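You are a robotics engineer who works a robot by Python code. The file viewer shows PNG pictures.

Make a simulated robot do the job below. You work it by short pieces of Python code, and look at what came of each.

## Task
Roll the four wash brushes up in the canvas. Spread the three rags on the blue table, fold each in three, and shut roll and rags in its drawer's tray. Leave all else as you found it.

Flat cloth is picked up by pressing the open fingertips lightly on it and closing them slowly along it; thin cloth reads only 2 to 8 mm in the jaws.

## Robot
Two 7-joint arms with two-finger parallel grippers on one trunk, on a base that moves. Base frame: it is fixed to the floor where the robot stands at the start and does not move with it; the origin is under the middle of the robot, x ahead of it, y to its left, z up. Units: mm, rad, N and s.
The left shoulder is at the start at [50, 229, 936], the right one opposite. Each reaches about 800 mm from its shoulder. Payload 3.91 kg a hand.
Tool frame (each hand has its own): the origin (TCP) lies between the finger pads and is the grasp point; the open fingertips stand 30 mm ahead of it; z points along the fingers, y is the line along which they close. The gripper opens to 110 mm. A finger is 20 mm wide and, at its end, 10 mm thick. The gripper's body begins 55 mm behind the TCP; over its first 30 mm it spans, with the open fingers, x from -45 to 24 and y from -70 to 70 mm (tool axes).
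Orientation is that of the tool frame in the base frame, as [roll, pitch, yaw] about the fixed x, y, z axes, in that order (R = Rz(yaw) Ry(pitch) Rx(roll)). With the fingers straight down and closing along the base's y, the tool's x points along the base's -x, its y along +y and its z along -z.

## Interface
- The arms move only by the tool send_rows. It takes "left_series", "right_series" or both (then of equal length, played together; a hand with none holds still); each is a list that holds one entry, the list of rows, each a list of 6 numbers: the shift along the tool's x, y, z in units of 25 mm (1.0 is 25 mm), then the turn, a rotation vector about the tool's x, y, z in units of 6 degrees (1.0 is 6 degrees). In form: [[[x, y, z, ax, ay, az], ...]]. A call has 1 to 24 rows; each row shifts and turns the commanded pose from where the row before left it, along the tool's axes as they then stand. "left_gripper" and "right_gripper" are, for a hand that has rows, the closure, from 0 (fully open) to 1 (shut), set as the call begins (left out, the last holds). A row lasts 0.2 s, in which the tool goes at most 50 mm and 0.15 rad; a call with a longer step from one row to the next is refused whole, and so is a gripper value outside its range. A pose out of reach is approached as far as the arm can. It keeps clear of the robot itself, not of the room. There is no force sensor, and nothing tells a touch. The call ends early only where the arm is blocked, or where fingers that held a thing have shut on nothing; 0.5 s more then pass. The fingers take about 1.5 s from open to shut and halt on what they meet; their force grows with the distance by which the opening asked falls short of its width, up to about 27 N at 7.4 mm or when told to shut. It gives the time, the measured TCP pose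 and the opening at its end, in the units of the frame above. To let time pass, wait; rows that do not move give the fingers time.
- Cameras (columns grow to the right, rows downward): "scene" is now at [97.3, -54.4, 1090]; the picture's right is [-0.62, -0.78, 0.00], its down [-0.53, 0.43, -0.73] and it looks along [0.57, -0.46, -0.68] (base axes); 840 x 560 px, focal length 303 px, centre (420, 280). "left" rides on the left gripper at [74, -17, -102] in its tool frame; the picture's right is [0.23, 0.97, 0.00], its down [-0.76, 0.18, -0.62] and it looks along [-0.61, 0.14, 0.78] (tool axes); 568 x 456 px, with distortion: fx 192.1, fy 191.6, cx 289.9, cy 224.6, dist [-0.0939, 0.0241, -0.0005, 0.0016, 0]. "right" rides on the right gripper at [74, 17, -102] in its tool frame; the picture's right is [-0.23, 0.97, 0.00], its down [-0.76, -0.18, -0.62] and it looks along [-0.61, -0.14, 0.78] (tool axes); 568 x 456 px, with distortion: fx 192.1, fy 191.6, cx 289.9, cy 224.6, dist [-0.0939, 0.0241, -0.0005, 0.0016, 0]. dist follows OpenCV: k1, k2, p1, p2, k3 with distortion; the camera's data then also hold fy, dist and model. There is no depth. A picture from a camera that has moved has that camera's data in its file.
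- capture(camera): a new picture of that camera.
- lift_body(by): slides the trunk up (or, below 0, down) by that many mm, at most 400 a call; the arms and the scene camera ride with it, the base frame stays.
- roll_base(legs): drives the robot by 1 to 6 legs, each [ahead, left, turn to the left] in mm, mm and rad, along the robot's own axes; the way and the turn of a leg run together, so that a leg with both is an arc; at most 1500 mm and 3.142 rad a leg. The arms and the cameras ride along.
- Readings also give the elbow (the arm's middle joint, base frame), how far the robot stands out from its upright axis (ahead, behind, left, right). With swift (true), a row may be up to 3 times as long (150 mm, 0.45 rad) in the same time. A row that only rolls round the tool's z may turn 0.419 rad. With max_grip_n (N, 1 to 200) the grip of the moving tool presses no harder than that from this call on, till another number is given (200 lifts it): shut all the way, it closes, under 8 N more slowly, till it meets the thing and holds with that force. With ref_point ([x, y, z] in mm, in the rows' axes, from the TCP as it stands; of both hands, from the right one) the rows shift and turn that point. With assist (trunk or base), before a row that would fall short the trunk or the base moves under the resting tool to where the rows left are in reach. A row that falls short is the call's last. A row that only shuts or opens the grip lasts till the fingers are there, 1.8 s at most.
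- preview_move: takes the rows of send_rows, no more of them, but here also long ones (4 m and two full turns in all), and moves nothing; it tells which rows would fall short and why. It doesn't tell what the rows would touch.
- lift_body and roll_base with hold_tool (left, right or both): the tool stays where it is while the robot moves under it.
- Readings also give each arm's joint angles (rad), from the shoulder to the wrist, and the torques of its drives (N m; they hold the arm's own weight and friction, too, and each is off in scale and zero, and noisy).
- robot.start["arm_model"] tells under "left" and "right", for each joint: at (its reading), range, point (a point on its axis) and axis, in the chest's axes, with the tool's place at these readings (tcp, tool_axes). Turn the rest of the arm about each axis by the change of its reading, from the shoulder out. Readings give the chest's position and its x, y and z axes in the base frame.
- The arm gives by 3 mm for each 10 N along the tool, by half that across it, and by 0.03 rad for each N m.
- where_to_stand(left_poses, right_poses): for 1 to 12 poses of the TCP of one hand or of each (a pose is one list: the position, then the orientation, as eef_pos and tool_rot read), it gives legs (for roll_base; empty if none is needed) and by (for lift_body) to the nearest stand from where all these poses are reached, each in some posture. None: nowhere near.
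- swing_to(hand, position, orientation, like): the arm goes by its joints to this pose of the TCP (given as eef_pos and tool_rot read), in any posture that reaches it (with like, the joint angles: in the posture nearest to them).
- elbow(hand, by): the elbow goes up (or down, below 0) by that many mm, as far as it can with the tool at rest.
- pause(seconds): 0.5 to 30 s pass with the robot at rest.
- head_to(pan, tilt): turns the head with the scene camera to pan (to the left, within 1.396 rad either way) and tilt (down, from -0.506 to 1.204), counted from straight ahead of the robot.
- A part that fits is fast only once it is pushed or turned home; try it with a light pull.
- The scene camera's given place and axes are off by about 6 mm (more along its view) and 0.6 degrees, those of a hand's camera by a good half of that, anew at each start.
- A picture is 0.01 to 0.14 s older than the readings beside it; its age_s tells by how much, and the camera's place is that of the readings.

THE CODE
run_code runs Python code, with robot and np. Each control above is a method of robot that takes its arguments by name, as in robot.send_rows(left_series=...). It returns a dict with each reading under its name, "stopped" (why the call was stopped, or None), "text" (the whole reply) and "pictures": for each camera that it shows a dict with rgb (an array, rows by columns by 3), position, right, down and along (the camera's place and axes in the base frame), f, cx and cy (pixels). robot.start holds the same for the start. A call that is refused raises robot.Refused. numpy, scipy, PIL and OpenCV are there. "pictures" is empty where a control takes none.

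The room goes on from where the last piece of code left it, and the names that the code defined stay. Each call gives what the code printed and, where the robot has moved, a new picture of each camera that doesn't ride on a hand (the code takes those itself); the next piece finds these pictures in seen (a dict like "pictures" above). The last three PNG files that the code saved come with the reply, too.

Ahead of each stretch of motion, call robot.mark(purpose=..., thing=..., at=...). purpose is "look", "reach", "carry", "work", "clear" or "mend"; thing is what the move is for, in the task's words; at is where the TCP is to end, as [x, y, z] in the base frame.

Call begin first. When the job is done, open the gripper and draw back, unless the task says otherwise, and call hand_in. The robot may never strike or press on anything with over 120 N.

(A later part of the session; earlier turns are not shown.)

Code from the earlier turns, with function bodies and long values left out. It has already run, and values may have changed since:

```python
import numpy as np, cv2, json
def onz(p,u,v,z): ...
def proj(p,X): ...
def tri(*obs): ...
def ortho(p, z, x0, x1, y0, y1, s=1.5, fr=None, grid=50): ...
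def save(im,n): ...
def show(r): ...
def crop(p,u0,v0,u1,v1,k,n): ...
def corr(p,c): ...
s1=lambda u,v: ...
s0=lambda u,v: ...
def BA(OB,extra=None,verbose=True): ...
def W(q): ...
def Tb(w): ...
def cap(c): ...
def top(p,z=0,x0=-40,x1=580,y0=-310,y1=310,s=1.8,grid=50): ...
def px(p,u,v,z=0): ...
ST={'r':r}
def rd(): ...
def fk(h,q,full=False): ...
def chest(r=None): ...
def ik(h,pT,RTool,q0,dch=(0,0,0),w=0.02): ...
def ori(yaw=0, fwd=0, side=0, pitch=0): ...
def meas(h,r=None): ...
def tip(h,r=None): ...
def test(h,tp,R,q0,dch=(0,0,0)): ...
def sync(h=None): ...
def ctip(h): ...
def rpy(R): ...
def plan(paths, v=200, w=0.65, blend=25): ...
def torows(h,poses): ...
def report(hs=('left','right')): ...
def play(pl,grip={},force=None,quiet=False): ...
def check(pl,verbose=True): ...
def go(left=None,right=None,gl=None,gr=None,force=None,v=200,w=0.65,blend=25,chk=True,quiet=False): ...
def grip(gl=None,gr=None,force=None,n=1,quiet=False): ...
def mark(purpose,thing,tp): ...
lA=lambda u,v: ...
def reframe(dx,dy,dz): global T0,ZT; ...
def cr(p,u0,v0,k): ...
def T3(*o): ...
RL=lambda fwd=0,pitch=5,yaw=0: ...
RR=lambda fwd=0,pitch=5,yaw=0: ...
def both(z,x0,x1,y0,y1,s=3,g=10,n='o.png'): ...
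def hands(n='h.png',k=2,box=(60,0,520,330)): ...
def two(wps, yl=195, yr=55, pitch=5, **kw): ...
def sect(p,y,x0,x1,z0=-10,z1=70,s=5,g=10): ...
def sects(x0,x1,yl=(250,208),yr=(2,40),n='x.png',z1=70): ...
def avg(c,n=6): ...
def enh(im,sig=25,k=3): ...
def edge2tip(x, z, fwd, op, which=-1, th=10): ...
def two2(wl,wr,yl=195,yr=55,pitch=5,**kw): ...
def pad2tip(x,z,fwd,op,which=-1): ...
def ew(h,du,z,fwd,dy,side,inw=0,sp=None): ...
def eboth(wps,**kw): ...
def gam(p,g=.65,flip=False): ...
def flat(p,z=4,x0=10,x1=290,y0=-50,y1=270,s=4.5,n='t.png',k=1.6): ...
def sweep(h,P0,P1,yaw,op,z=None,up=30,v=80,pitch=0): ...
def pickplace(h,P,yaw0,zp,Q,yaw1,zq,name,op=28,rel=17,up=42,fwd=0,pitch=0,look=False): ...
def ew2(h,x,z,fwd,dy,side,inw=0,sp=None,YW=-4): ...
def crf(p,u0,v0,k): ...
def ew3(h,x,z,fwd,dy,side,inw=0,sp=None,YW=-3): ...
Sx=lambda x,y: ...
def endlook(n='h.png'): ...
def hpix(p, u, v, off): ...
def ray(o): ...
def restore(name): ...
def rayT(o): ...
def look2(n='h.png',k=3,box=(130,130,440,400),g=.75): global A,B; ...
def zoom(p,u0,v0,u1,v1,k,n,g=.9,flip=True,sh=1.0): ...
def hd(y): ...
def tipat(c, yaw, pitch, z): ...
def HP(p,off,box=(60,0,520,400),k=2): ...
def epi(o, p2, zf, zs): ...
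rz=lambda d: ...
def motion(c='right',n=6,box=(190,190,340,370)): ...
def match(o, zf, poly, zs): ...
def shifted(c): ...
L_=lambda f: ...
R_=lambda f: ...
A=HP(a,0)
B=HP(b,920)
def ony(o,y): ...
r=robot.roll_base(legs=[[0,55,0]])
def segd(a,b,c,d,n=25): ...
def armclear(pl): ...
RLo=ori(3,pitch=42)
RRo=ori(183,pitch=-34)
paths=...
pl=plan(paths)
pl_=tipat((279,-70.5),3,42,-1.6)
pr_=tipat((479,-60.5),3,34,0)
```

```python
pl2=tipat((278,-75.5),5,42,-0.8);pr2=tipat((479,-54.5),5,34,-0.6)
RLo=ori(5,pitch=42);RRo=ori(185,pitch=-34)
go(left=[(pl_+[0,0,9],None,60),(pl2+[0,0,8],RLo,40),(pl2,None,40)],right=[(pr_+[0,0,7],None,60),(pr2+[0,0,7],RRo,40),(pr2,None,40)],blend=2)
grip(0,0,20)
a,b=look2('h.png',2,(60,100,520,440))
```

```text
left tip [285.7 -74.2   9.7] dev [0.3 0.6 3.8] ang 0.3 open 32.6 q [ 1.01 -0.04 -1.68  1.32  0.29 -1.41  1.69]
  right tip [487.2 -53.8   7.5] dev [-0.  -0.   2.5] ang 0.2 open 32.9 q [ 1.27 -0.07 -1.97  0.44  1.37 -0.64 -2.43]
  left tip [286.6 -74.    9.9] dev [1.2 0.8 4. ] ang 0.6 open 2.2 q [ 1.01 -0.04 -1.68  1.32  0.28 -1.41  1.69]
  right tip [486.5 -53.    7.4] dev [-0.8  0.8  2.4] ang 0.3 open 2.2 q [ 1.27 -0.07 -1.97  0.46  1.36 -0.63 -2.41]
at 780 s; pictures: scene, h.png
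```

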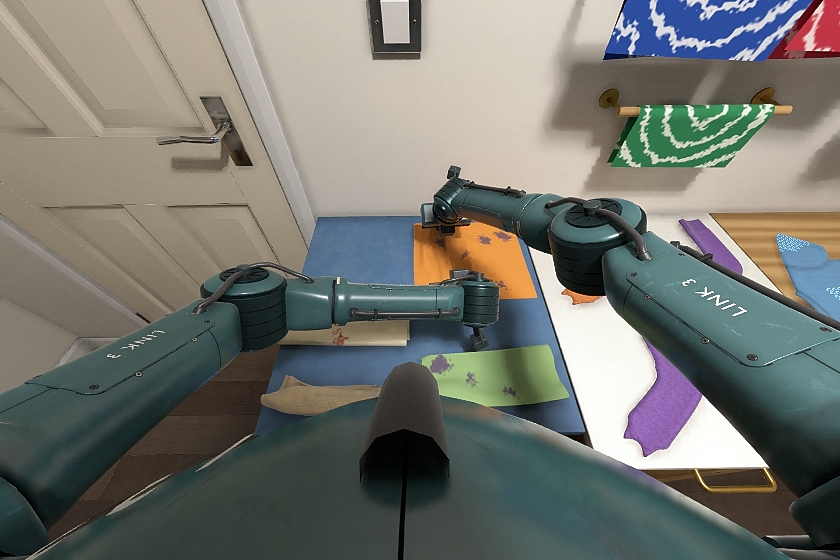

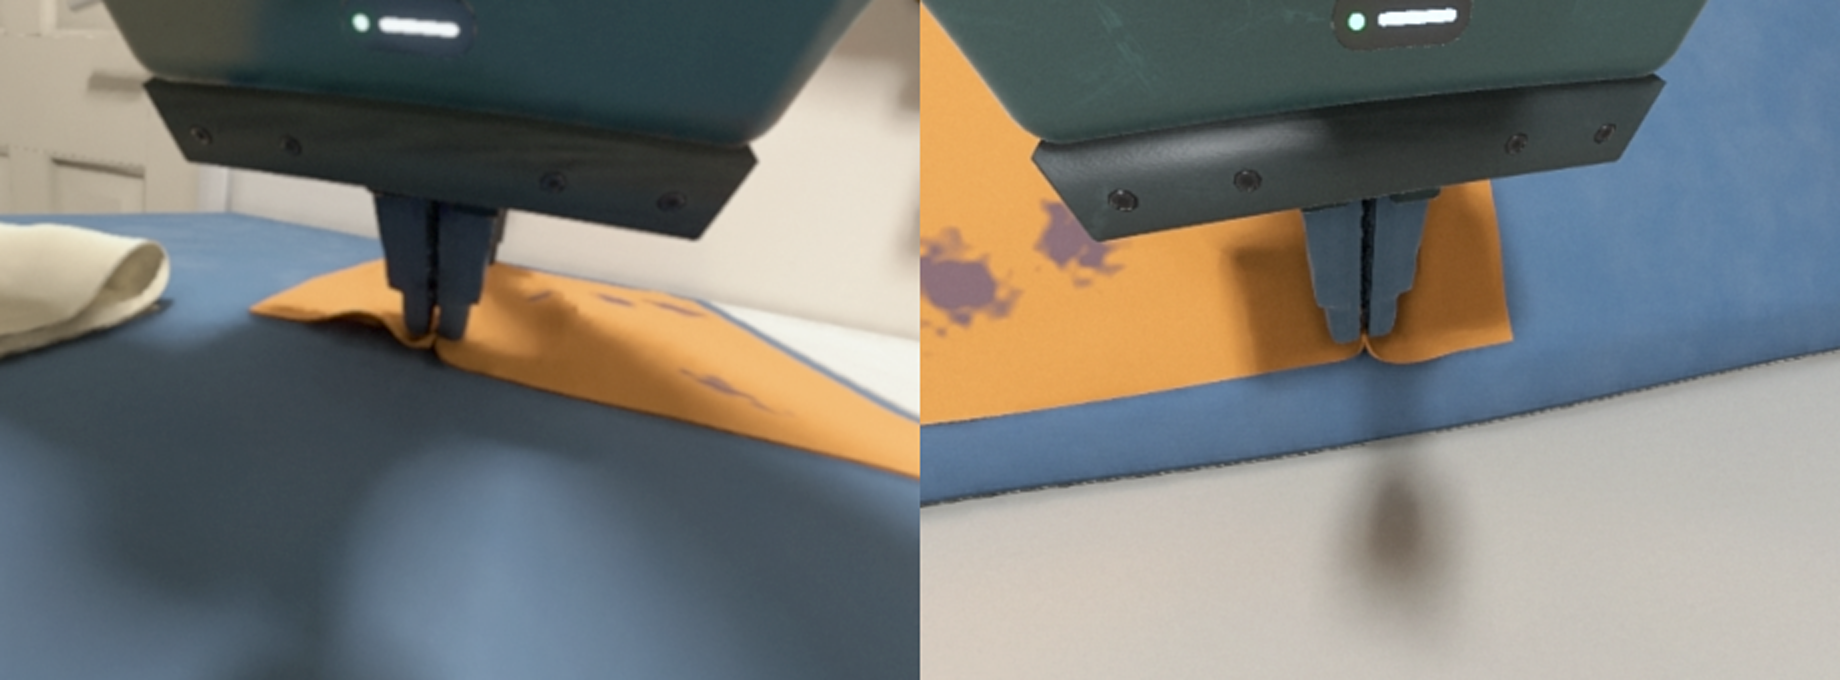

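```python
def pair(M,z,th,pL,pR,f=0,half=100.3,v=130):
    M=np.array([M[0],M[1],z],float);d=hd(th)*half
    return (M-d,ori(th-1,pitch=pL,fwd=f),v),(M+d,ori(179+th,pitch=pR,fwd=f),v)
WP=[pair((378,-88),100,4,42,-34),pair((355,-118),195,-8,40,-33),pair((335,-128),210,-30,38,-31),pair((312,-133),210,-60,35,-29),pair((300,-134),206,-90,32,-27,v=90)]
paths=dict(left=[w[0] for w in WP],right=[w[1] for w in WP])
pl=plan(paths);check(pl);print(armclear(pl).min(0),[round(np.linalg.norm((p+R[:,2]*30)-(q+Q[:,2]*30))) for (p,R),(q,Q) in zip(pl['left'],pl['right'])])
mark('work','orange rag',WP[-1][1][0])
go(**paths)
S=avg('scene',1)
ZS=zoom(S,400,180,640,360,5,'zs.png',1.0,False,1.0)
a,b=look2('h.png',2,(60,100,520,440))
```

```text
check left rows 20 worst 0.0 qend [ 1.32  0.34 -1.24  1.37  1.61 -1.3  -0.63] q4min 1.37
check right rows 20 worst 0.0 qend [ 1.85  0.45 -2.03  1.44  1.59 -1.66 -0.65] q4min 0.62
[138. 138. 177. 263. 262.] [202, 202, 201, 201, 200, 200, 200, 200, 198, 197, 197, 196, 194, 194, 195, 195, 194, 194, 196, 201]
  left tip [300.4 -34.5 206.1] dev [ 0.4 -0.8  0.1] ang 0.4 open 1.9 q [ 1.34  0.34 -1.28  1.37  1.64 -1.27 -0.63]
  right tip [ 299.9 -232.6  206.9] dev [-0.1  1.7  0.9] ang 0.1 open 2.2 q [ 1.9   0.43 -2.1   1.44  1.64 -1.61 -0.65]
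at 786 s; pictures: scene, zs.png, h.png
```

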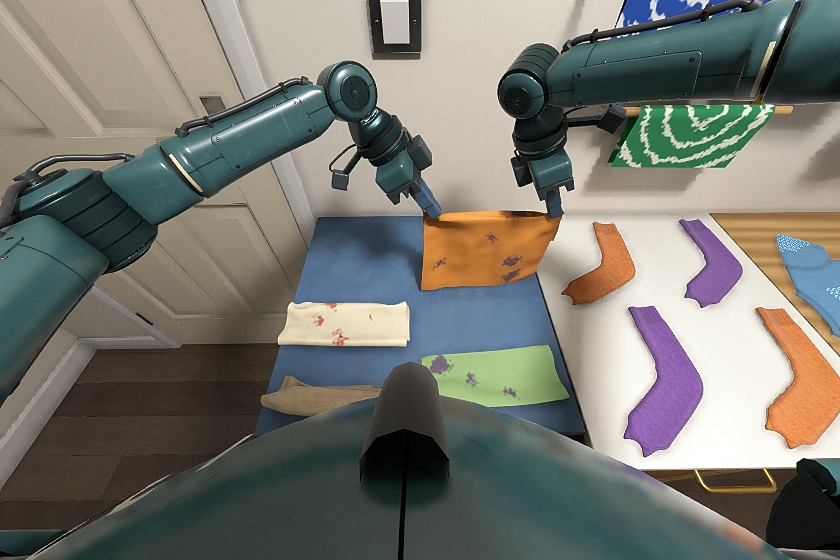

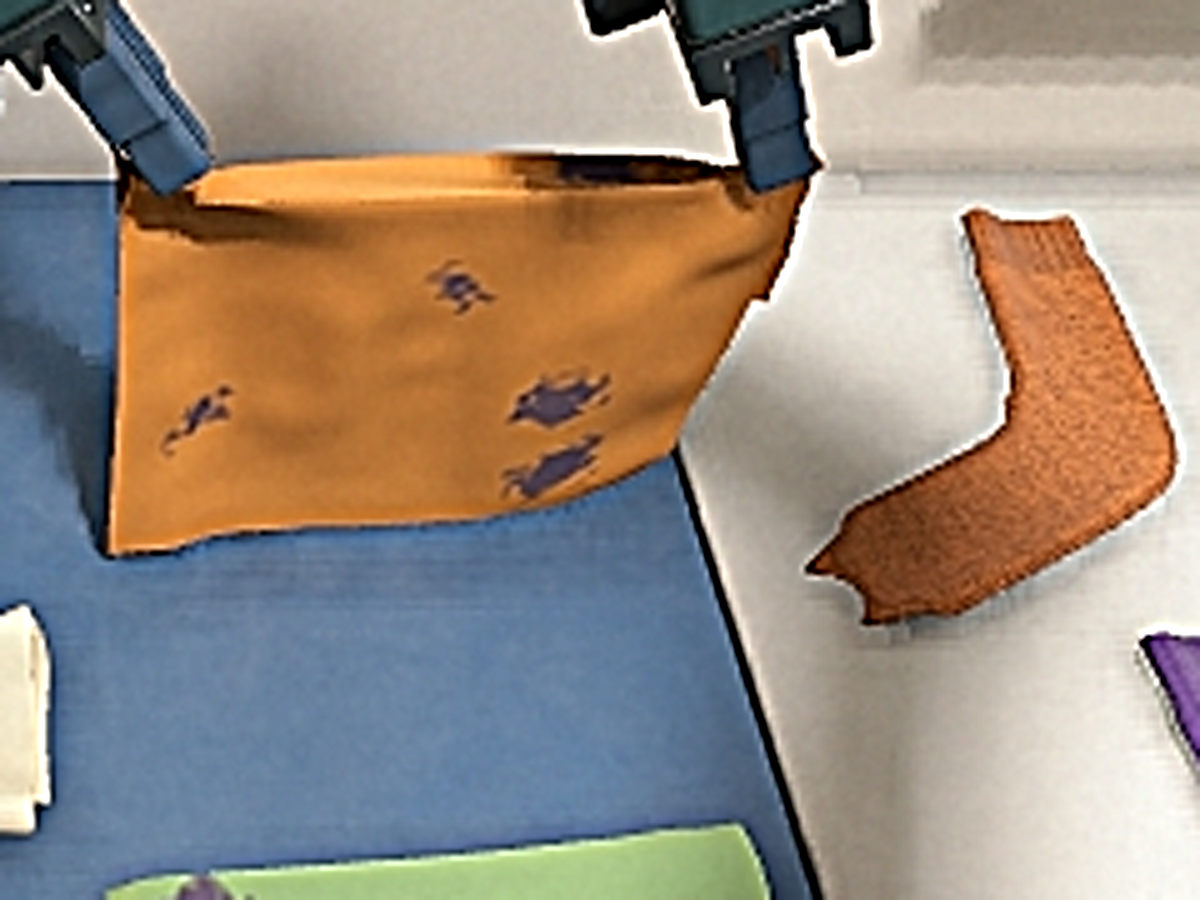

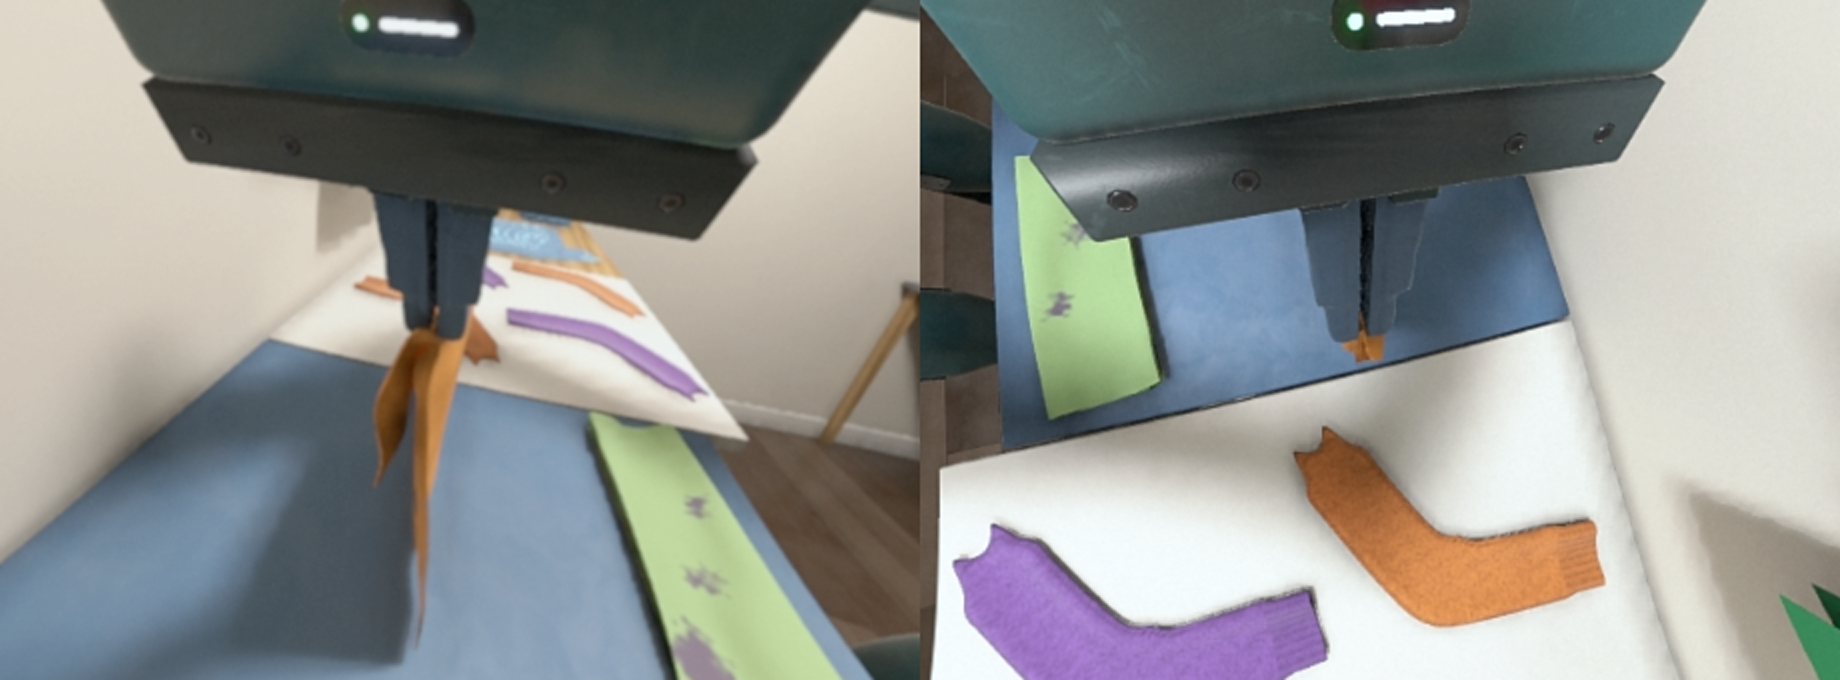

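```python
WP=[pair((272,-133),189,-90,32,-27,v=110),pair((207,-132),143,-90,32,-27,v=120),pair((145,-131),105,-90,31,-26,-8,v=90),pair((167,-131),100,-90,30,-25,-22,v=70)]
mark('work','orange rag',WP[-1][1][0])
go(left=[w[0] for w in WP],right=[w[1] for w in WP],blend=10)
S=avg('scene',3)
flat(S,3,20,400,-330,80,2.5,'t.png',1.2)
a,b=look2('h.png',2,(60,100,520,440))
```

```text
left tip [166.7 -31.5 100.2] dev [-0.3 -0.8  0.2] ang 0.3 open 1.9 q [ 1.12  0.42 -1.38  1.57  1.74 -1.25 -0.46]
  right tip [ 167.7 -229.8  100.7] dev [0.7 1.5 0.7] ang 0.3 open 2.2 q [ 1.71  0.48 -2.17  1.64  1.78 -1.6  -0.58]
at 790 s; pictures: scene, t.png, h.png
```

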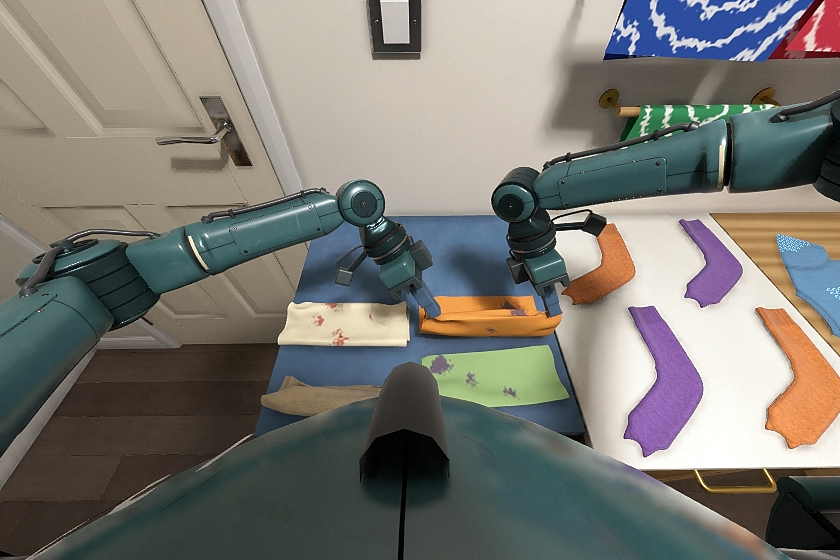

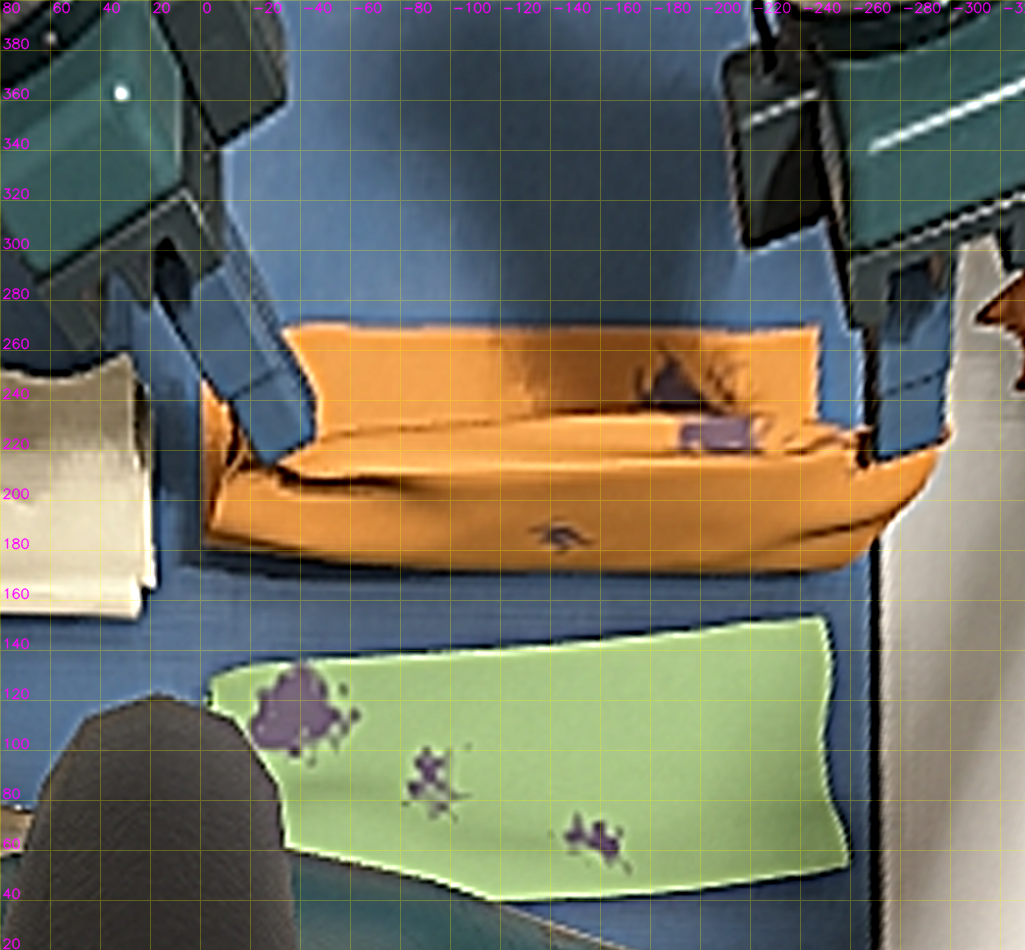

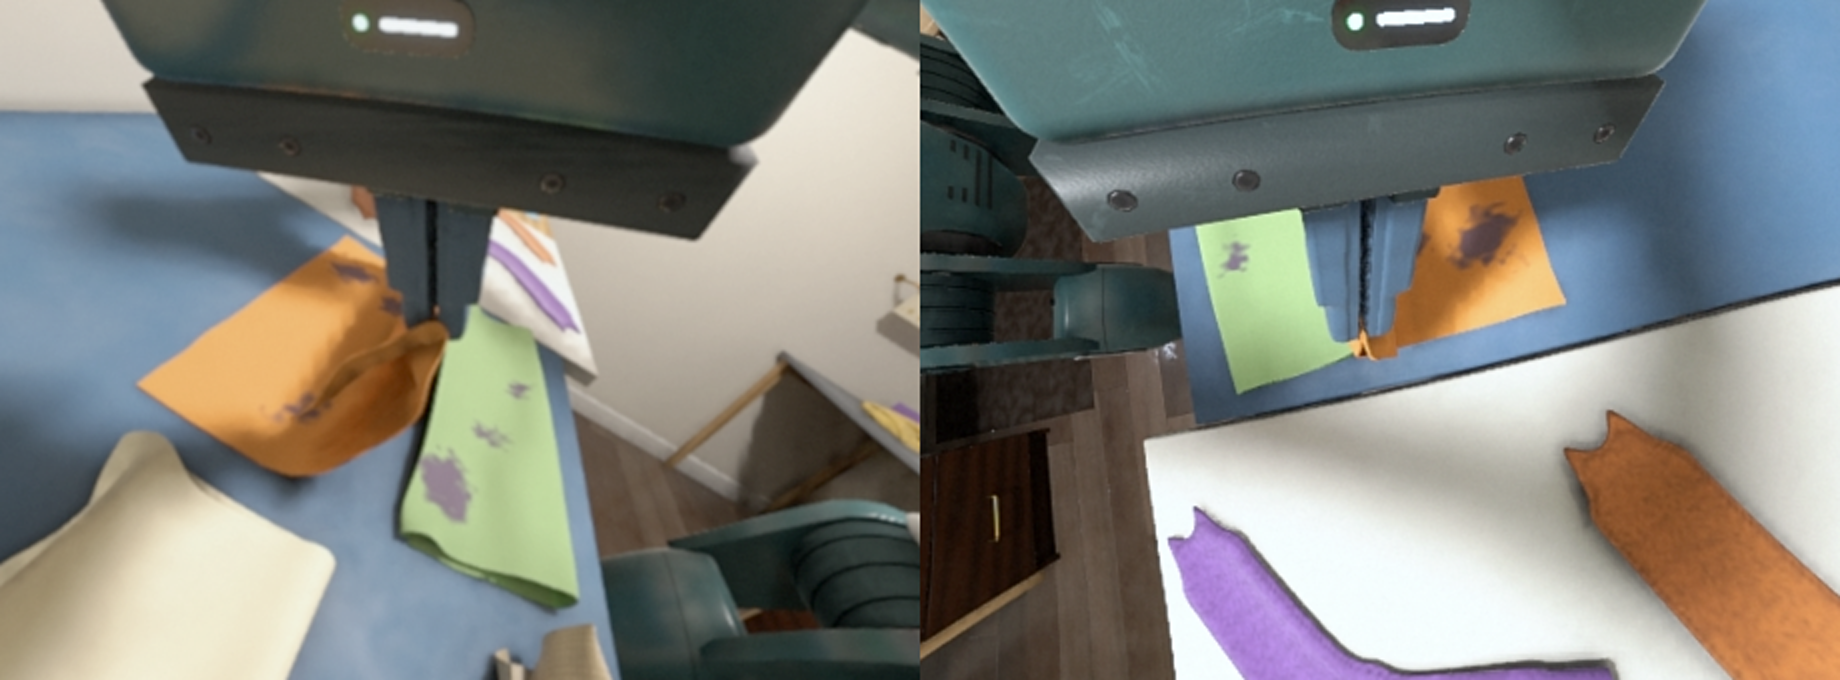

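```python
a=avg('left',8)
ZA=zoom(a,110,210,310,350,7,'za.png',.8,True,1)
print(px(*A(136,384),2).round(1),px(*B(1566,301),2).round(1))
for uv in [(315,412),(340,368),(400,340),(300,472),(400,420)]:
    print([ony(A(*uv),y) for y in (-20,-8,0)])
```

```text
[269.6  -3.3   2. ] [ 270.3 -245.     2. ]
[array([191., -20.,  28.]), array([190.,  -8.,  42.]), array([190.,   0.,  52.])]
[array([191., -20.,  59.]), array([190.,  -8.,  71.]), array([189.,   0.,  78.])]
[array([175., -20.,  88.]), array([176.,  -8.,  96.]), array([176.,   0., 102.])]
[array([183., -20., -17.]), array([183.,  -8.,   2.]), array([183.,   0.,  14.])]
[array([157., -20.,  50.]), array([159.,  -8.,  63.]), array([161.,   0.,  71.])]
at 790 s; pictures: za.png
```

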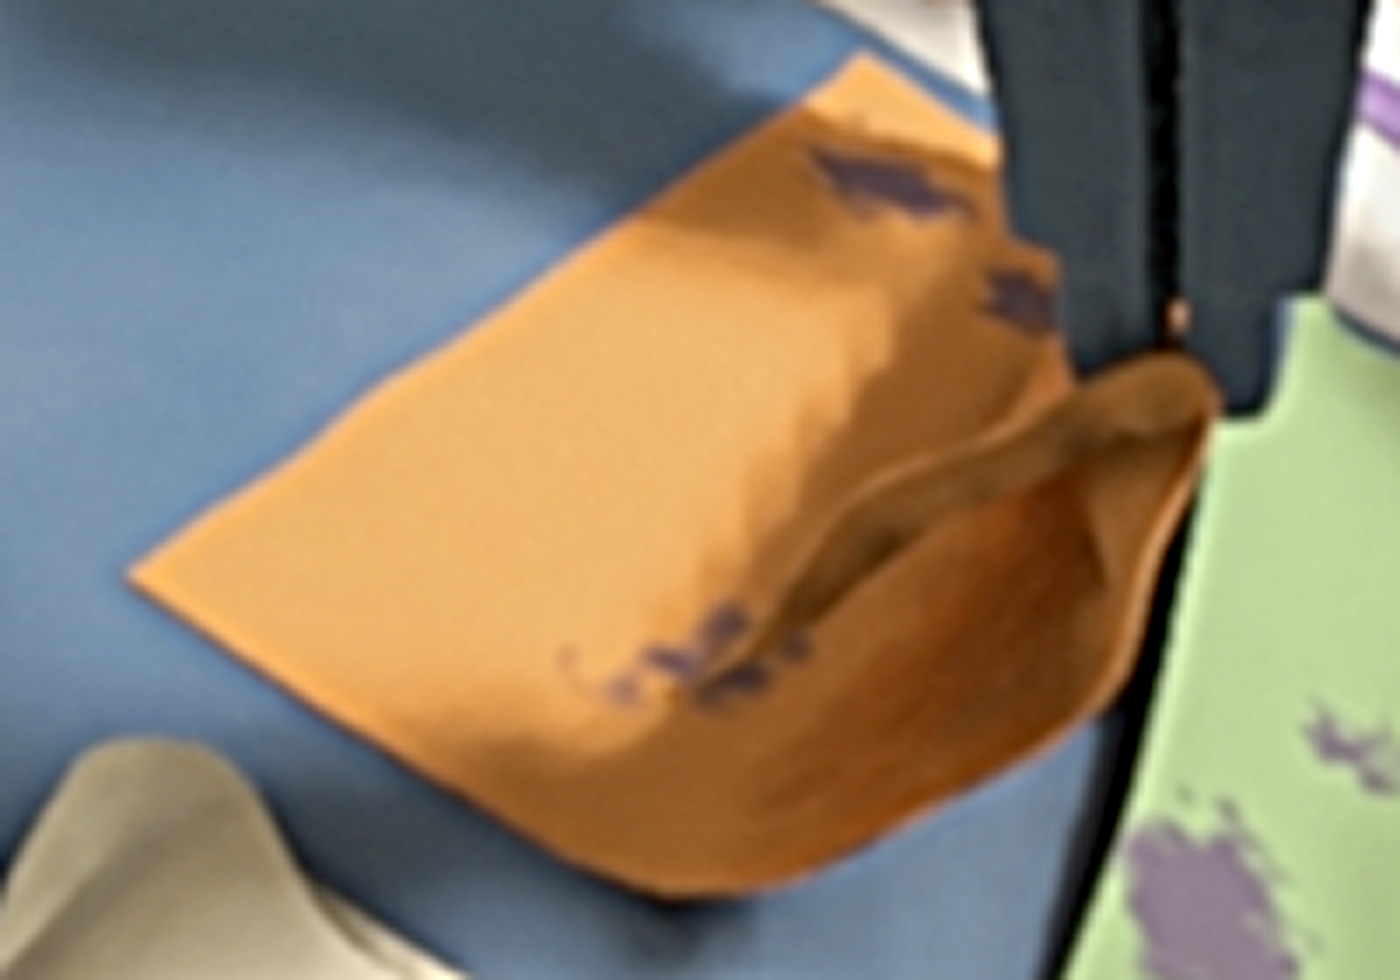

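```python
WP=[pair((163,-130),83,-90,30,-24,-33,v=70),pair((202,-128),77,-90,30,-23,-34,v=70),pair((239,-126),51,-90,30,-22,-34,v=70),pair((259,-125),20,-90,30,-22,-33,v=70)]
mark('work','orange rag',WP[-1][1][0])
paths=dict(left=[w[0] for w in WP],right=[w[1] for w in WP])
pl=plan(paths,blend=12);check(pl);print(armclear(pl).min(0))
go(**paths,blend=12)
S=avg('scene',3)
flat(S,3,20,400,-330,80,2.5,'t.png',1.2)
a,b=look2('h.png',3,(150,200,450,400))
```

```text
check left rows 10 worst 0.0 qend [ 1.11 -0.01 -1.36  0.49  1.9  -1.52 -1.05] q4min 0.49
check right rows 10 worst 0.0 qend [ 1.36  0.11 -2.16  0.62  1.86 -1.73 -1.19] q4min 0.62
[220. 195. 191. 276. 273.]
  left tip [258.6 -24.9  20.3] dev [-0.4 -0.2  0.3] ang 0.5 open 1.9 q [ 1.1  -0.01 -1.32  0.49  1.87 -1.52 -1.04]
  right tip [ 259.  -223.3   21. ] dev [-0.  2.  1.] ang 0.4 open 2.2 q [ 1.35  0.11 -2.12  0.61  1.82 -1.75 -1.19]
at 792 s; pictures: scene, t.png, h.png
```

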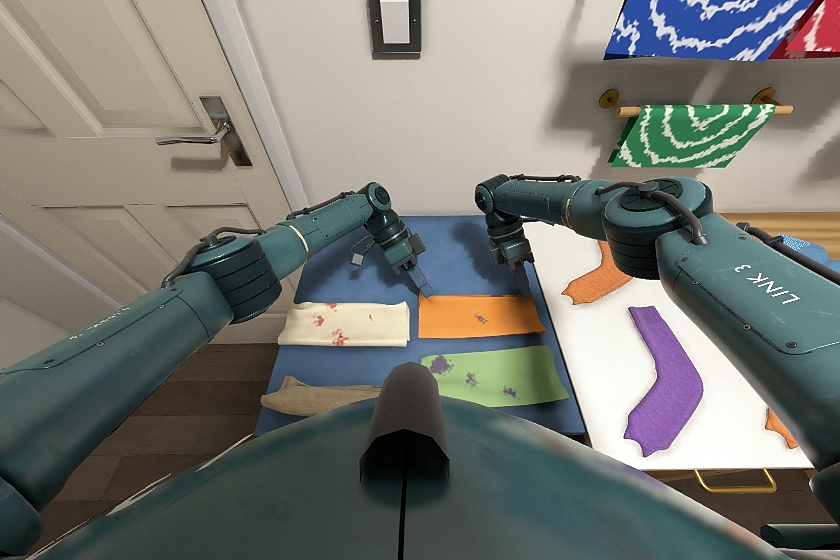

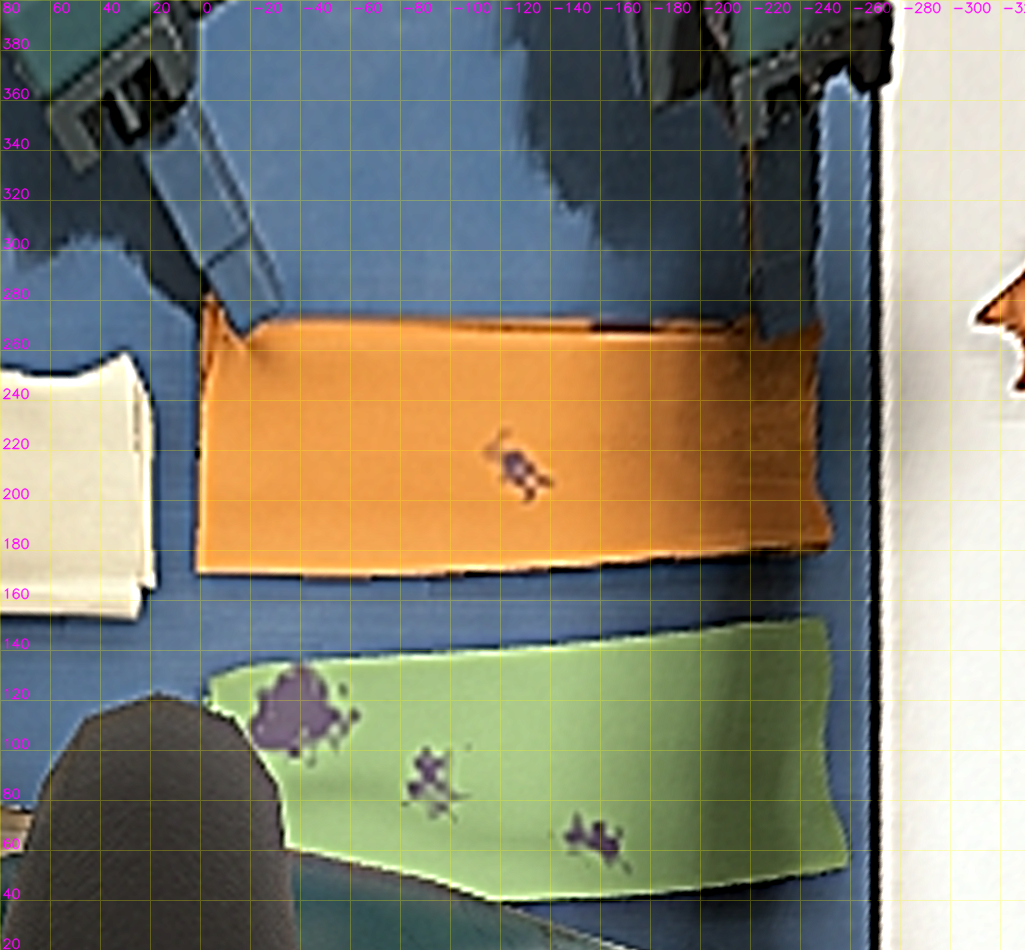

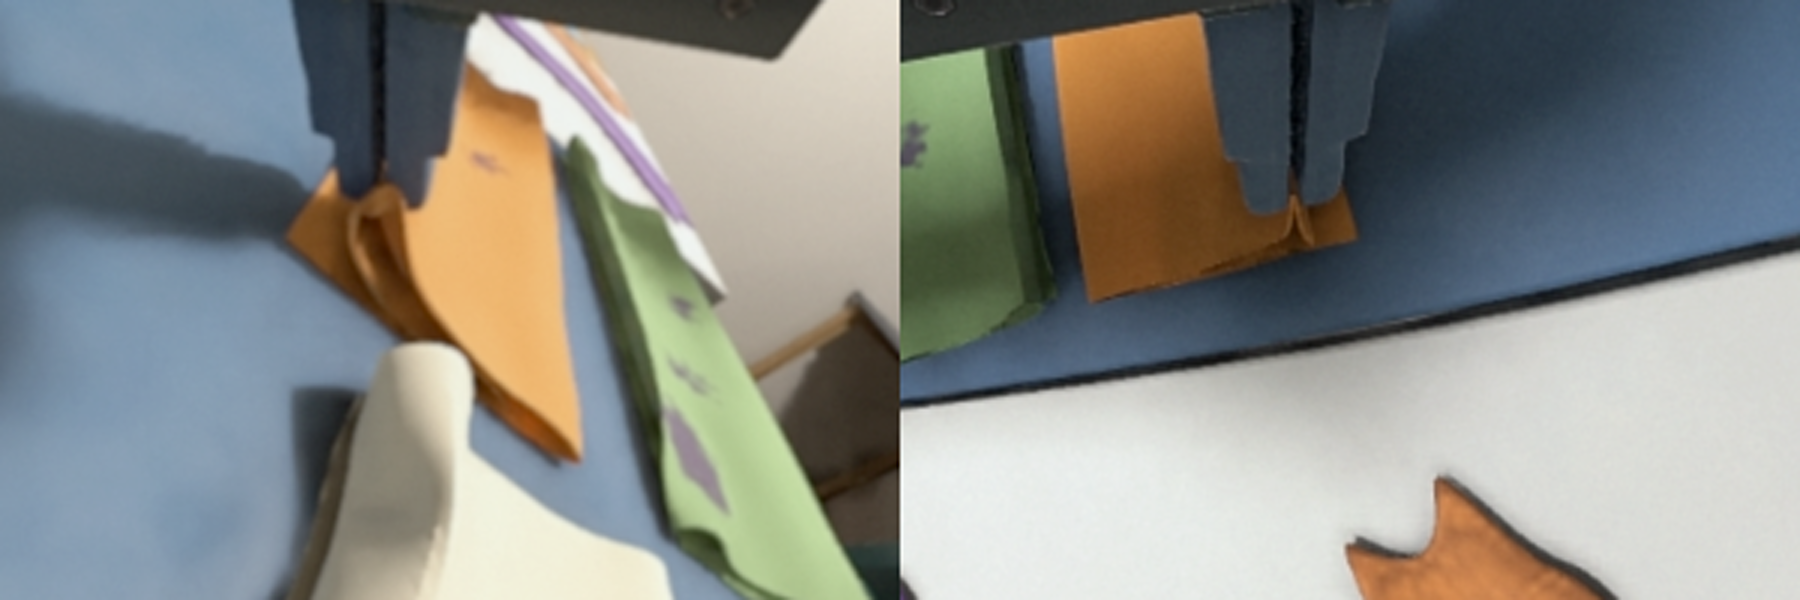

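```python
l0=ctip('left');r0=ctip('right')
mark('clear','orange rag',(110,-170,110))
go(left=[(l0+[3,0,3],None,10)],right=[(r0+[3,0,3],None,10)],gl=24,gr=24,quiet=True)
go(left=[(l0+[20,8,26],RL(-24,30),80),((220,40,90),RL(-5,20)),((90,150,120),RL(0,10))],right=[(r0+[20,6,26],RR(-24,-20),80),((220,-205,90),RR(-5,-5)),((70,-150,120),RR(0,10))],gl=36,gr=36)
S=avg('scene',4)
flat(S,3,-20,400,-290,310,2.0,'t.png',1.2)
a,b=look2('h.png',2,(60,100,520,440))
```

```text
left tip [ 89.4 149.7 120.6] dev [-0.6 -0.3  0.6] ang 0.3 open 35.9 q [ 1.3   0.98 -1.56  2.35  1.34 -1.35 -0.19]
  right tip [  70.1 -148.8  120.8] dev [0.1 1.2 0.8] ang 0.1 open 36.3 q [ 1.81  0.93 -2.13  2.41  1.4  -1.04 -0.11]
at 796 s; pictures: scene, t.png, h.png
```

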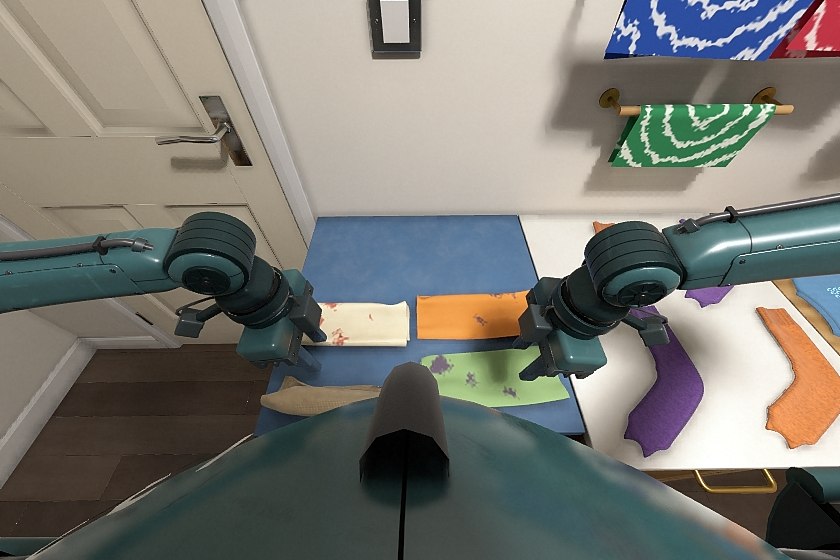

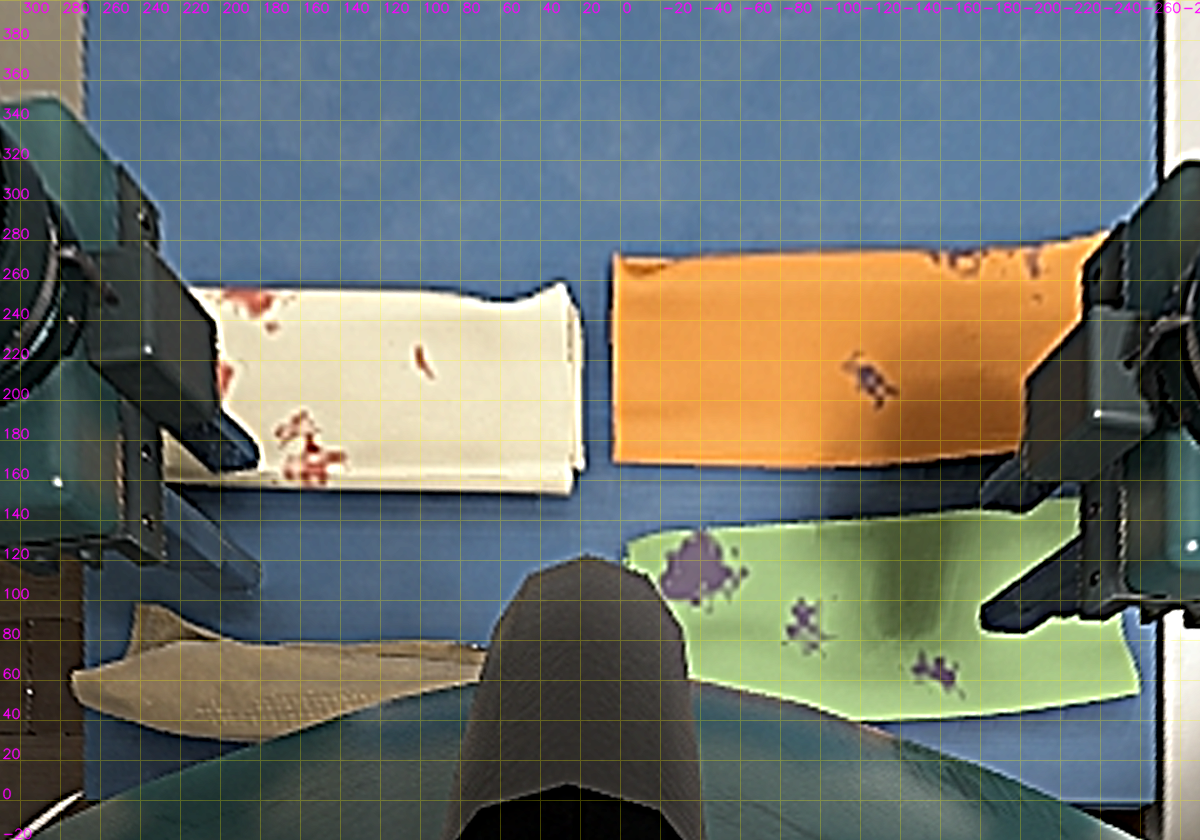

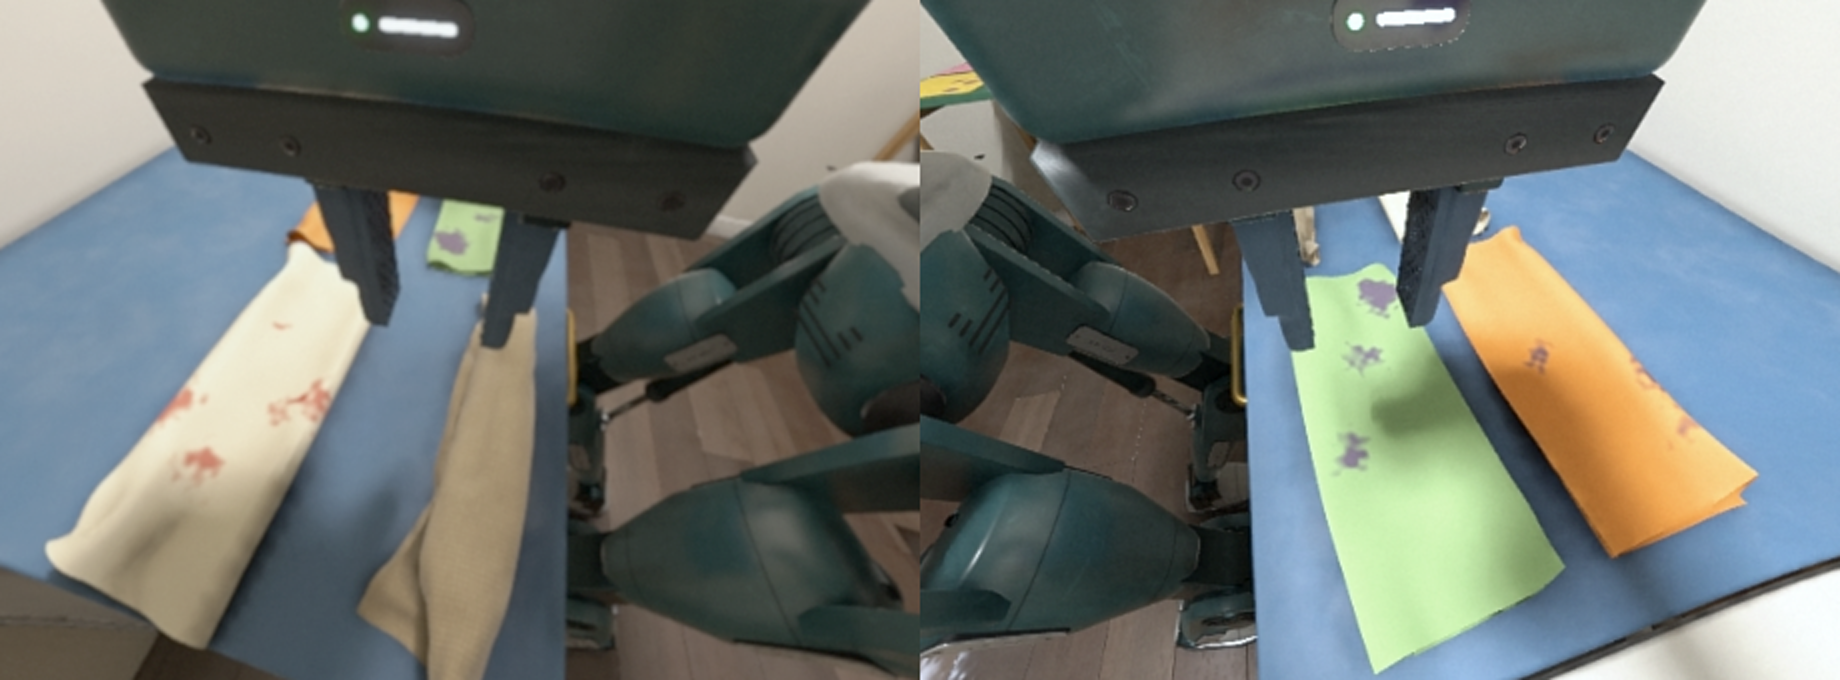

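```python
a=avg('left',6);b=avg('right',6)
ZA=zoom(a,300,100,568,456,3,'za.png',.55,True,.6)
ZB=zoom(b,0,100,268,456,3,'zb.png',.55,True,.6)
```

```text
at 796 s; pictures: za.png, zb.png
```

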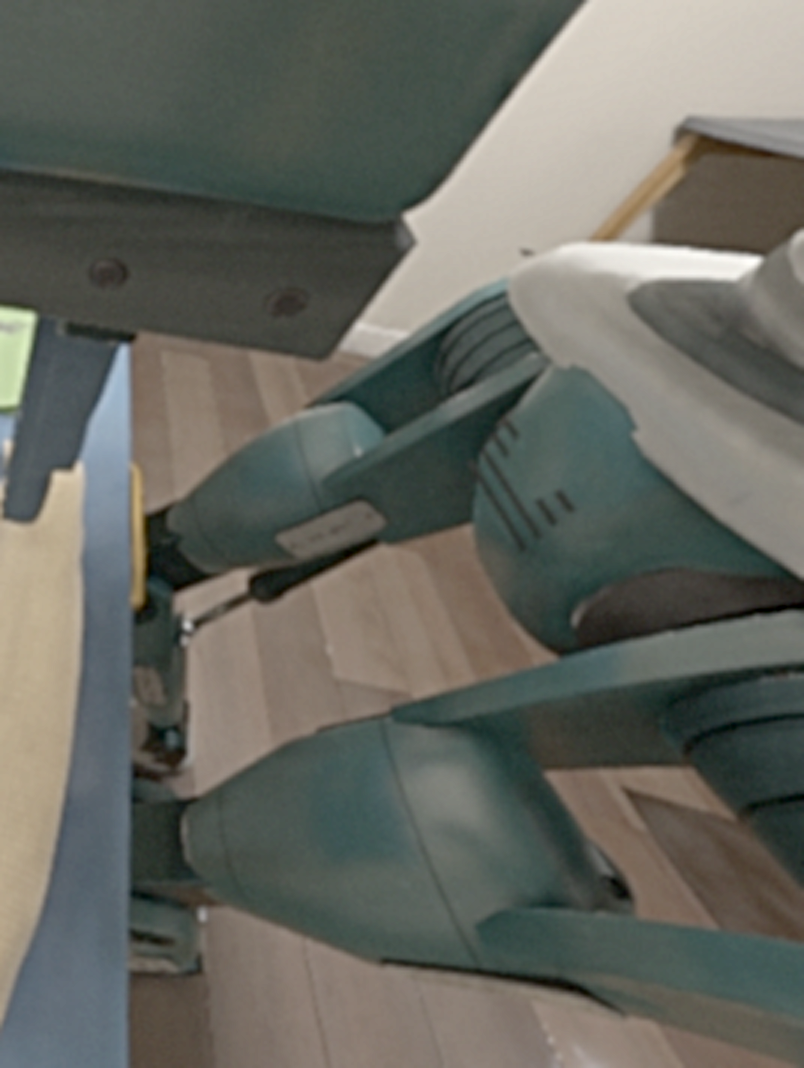

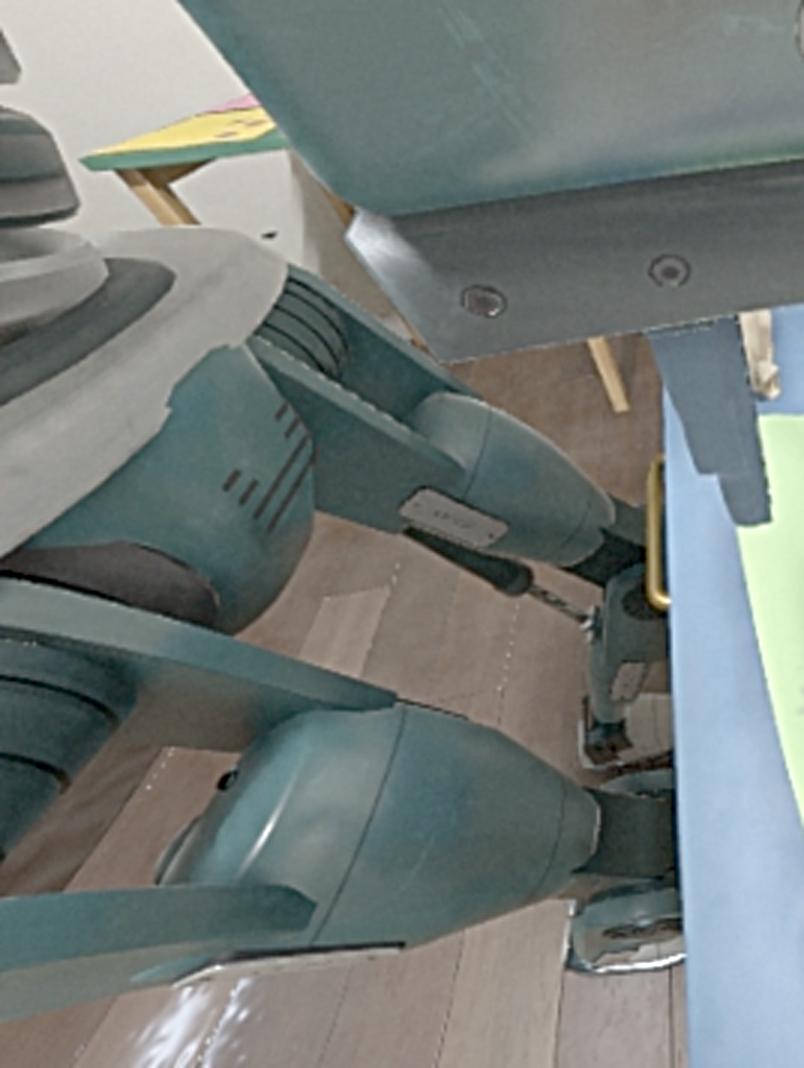

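```python
print('L inner plate tip',T3(ZA(392,715),ZB(466,472)))
print('R inner plate tip',T3(ZA(325,482),ZB(395,697)))
print('vent',T3(ZA(522,548),ZB(256,520)),T3(ZA(537,535),ZB(273,528)))
print('L thigh end',T3(ZA(183,835),ZB(612,510)))
print('R thigh end',T3(ZA(168,520),ZB(598,830)))
print('notch',T3(ZA(637,432),ZB(235,347)),T3(ZA(570,368),ZB(168,410)))
print('handle R end',T3(ZA(137,468),ZB(656,600)),'L end',T3(ZA(139,600),ZB(657,465)))
for uv in [(475,500),(510,290),(570,370)]: print(ony(ZA(*uv),5))
for uv in [(315,470),(78,205),(105,270)]: print(ony(ZB(*uv),5))
```

```text
L inner plate tip (array([-169.3,   90.2,  -82.8]), [0.5, 0.5])
R inner plate tip (array([-171.2,  -81.3,  -79.7]), [0.8, 0.8])
vent (array([-236.6,    6.8,  -14. ]), [4.3, 4.3]) (array([-234.4,    2.9,  -11.9]), [4.9, 4.9])
L thigh end (array([ -96.3,  139. , -217.2]), [2.1, 2.1])
R thigh end (array([ -99.4, -133.6, -222.1]), [0.7, 0.7])
notch (array([-193.5,   28.4,   90.1]), [0.8, 0.8]) (array([-195.5,  -18.6,   89.8]), [0.3, 0.3])
handle R end (array([-23.6, -55.4, -75.9]), [1.0, 1.0]) L end (array([-22. ,  54.3, -75.4]), [1.3, 1.3])
[-189.    5.   12.]
[-125.    5.  135.]
[-173.    5.  102.]
[-186.    5.   21.]
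[-179.    5.  170.]
[-191.    5.  145.]
at 796 s; pictures: none, as the robot has not moved
```

```python
mark('reach','drawer',(-23,-15,-76))
r=robot.roll_base(legs=[[-170,-3,0]]);ST['r']=r;sync();print(r['stopped'],Tb(chest()[0]),r['robot x, y, heading'])
report()
S=avg('scene',4)
a,b=look2('h.png',2,(60,100,520,440))
```

```text
None [-392.97    2.96  408.3 ] [99.4, -214.5, -0.32]
  left tip [-80.6 147.8 120.7] dev [0. 0. 0.] ang 0.0 open 35.9 q [ 1.3   0.97 -1.56  2.34  1.34 -1.35 -0.19]
  right tip [ -99.4 -150.8  120.7] dev [0. 0. 0.] ang 0.0 open 36.3 q [ 1.81  0.92 -2.13  2.4   1.4  -1.04 -0.12]
at 797 s; pictures: scene, h.png
```

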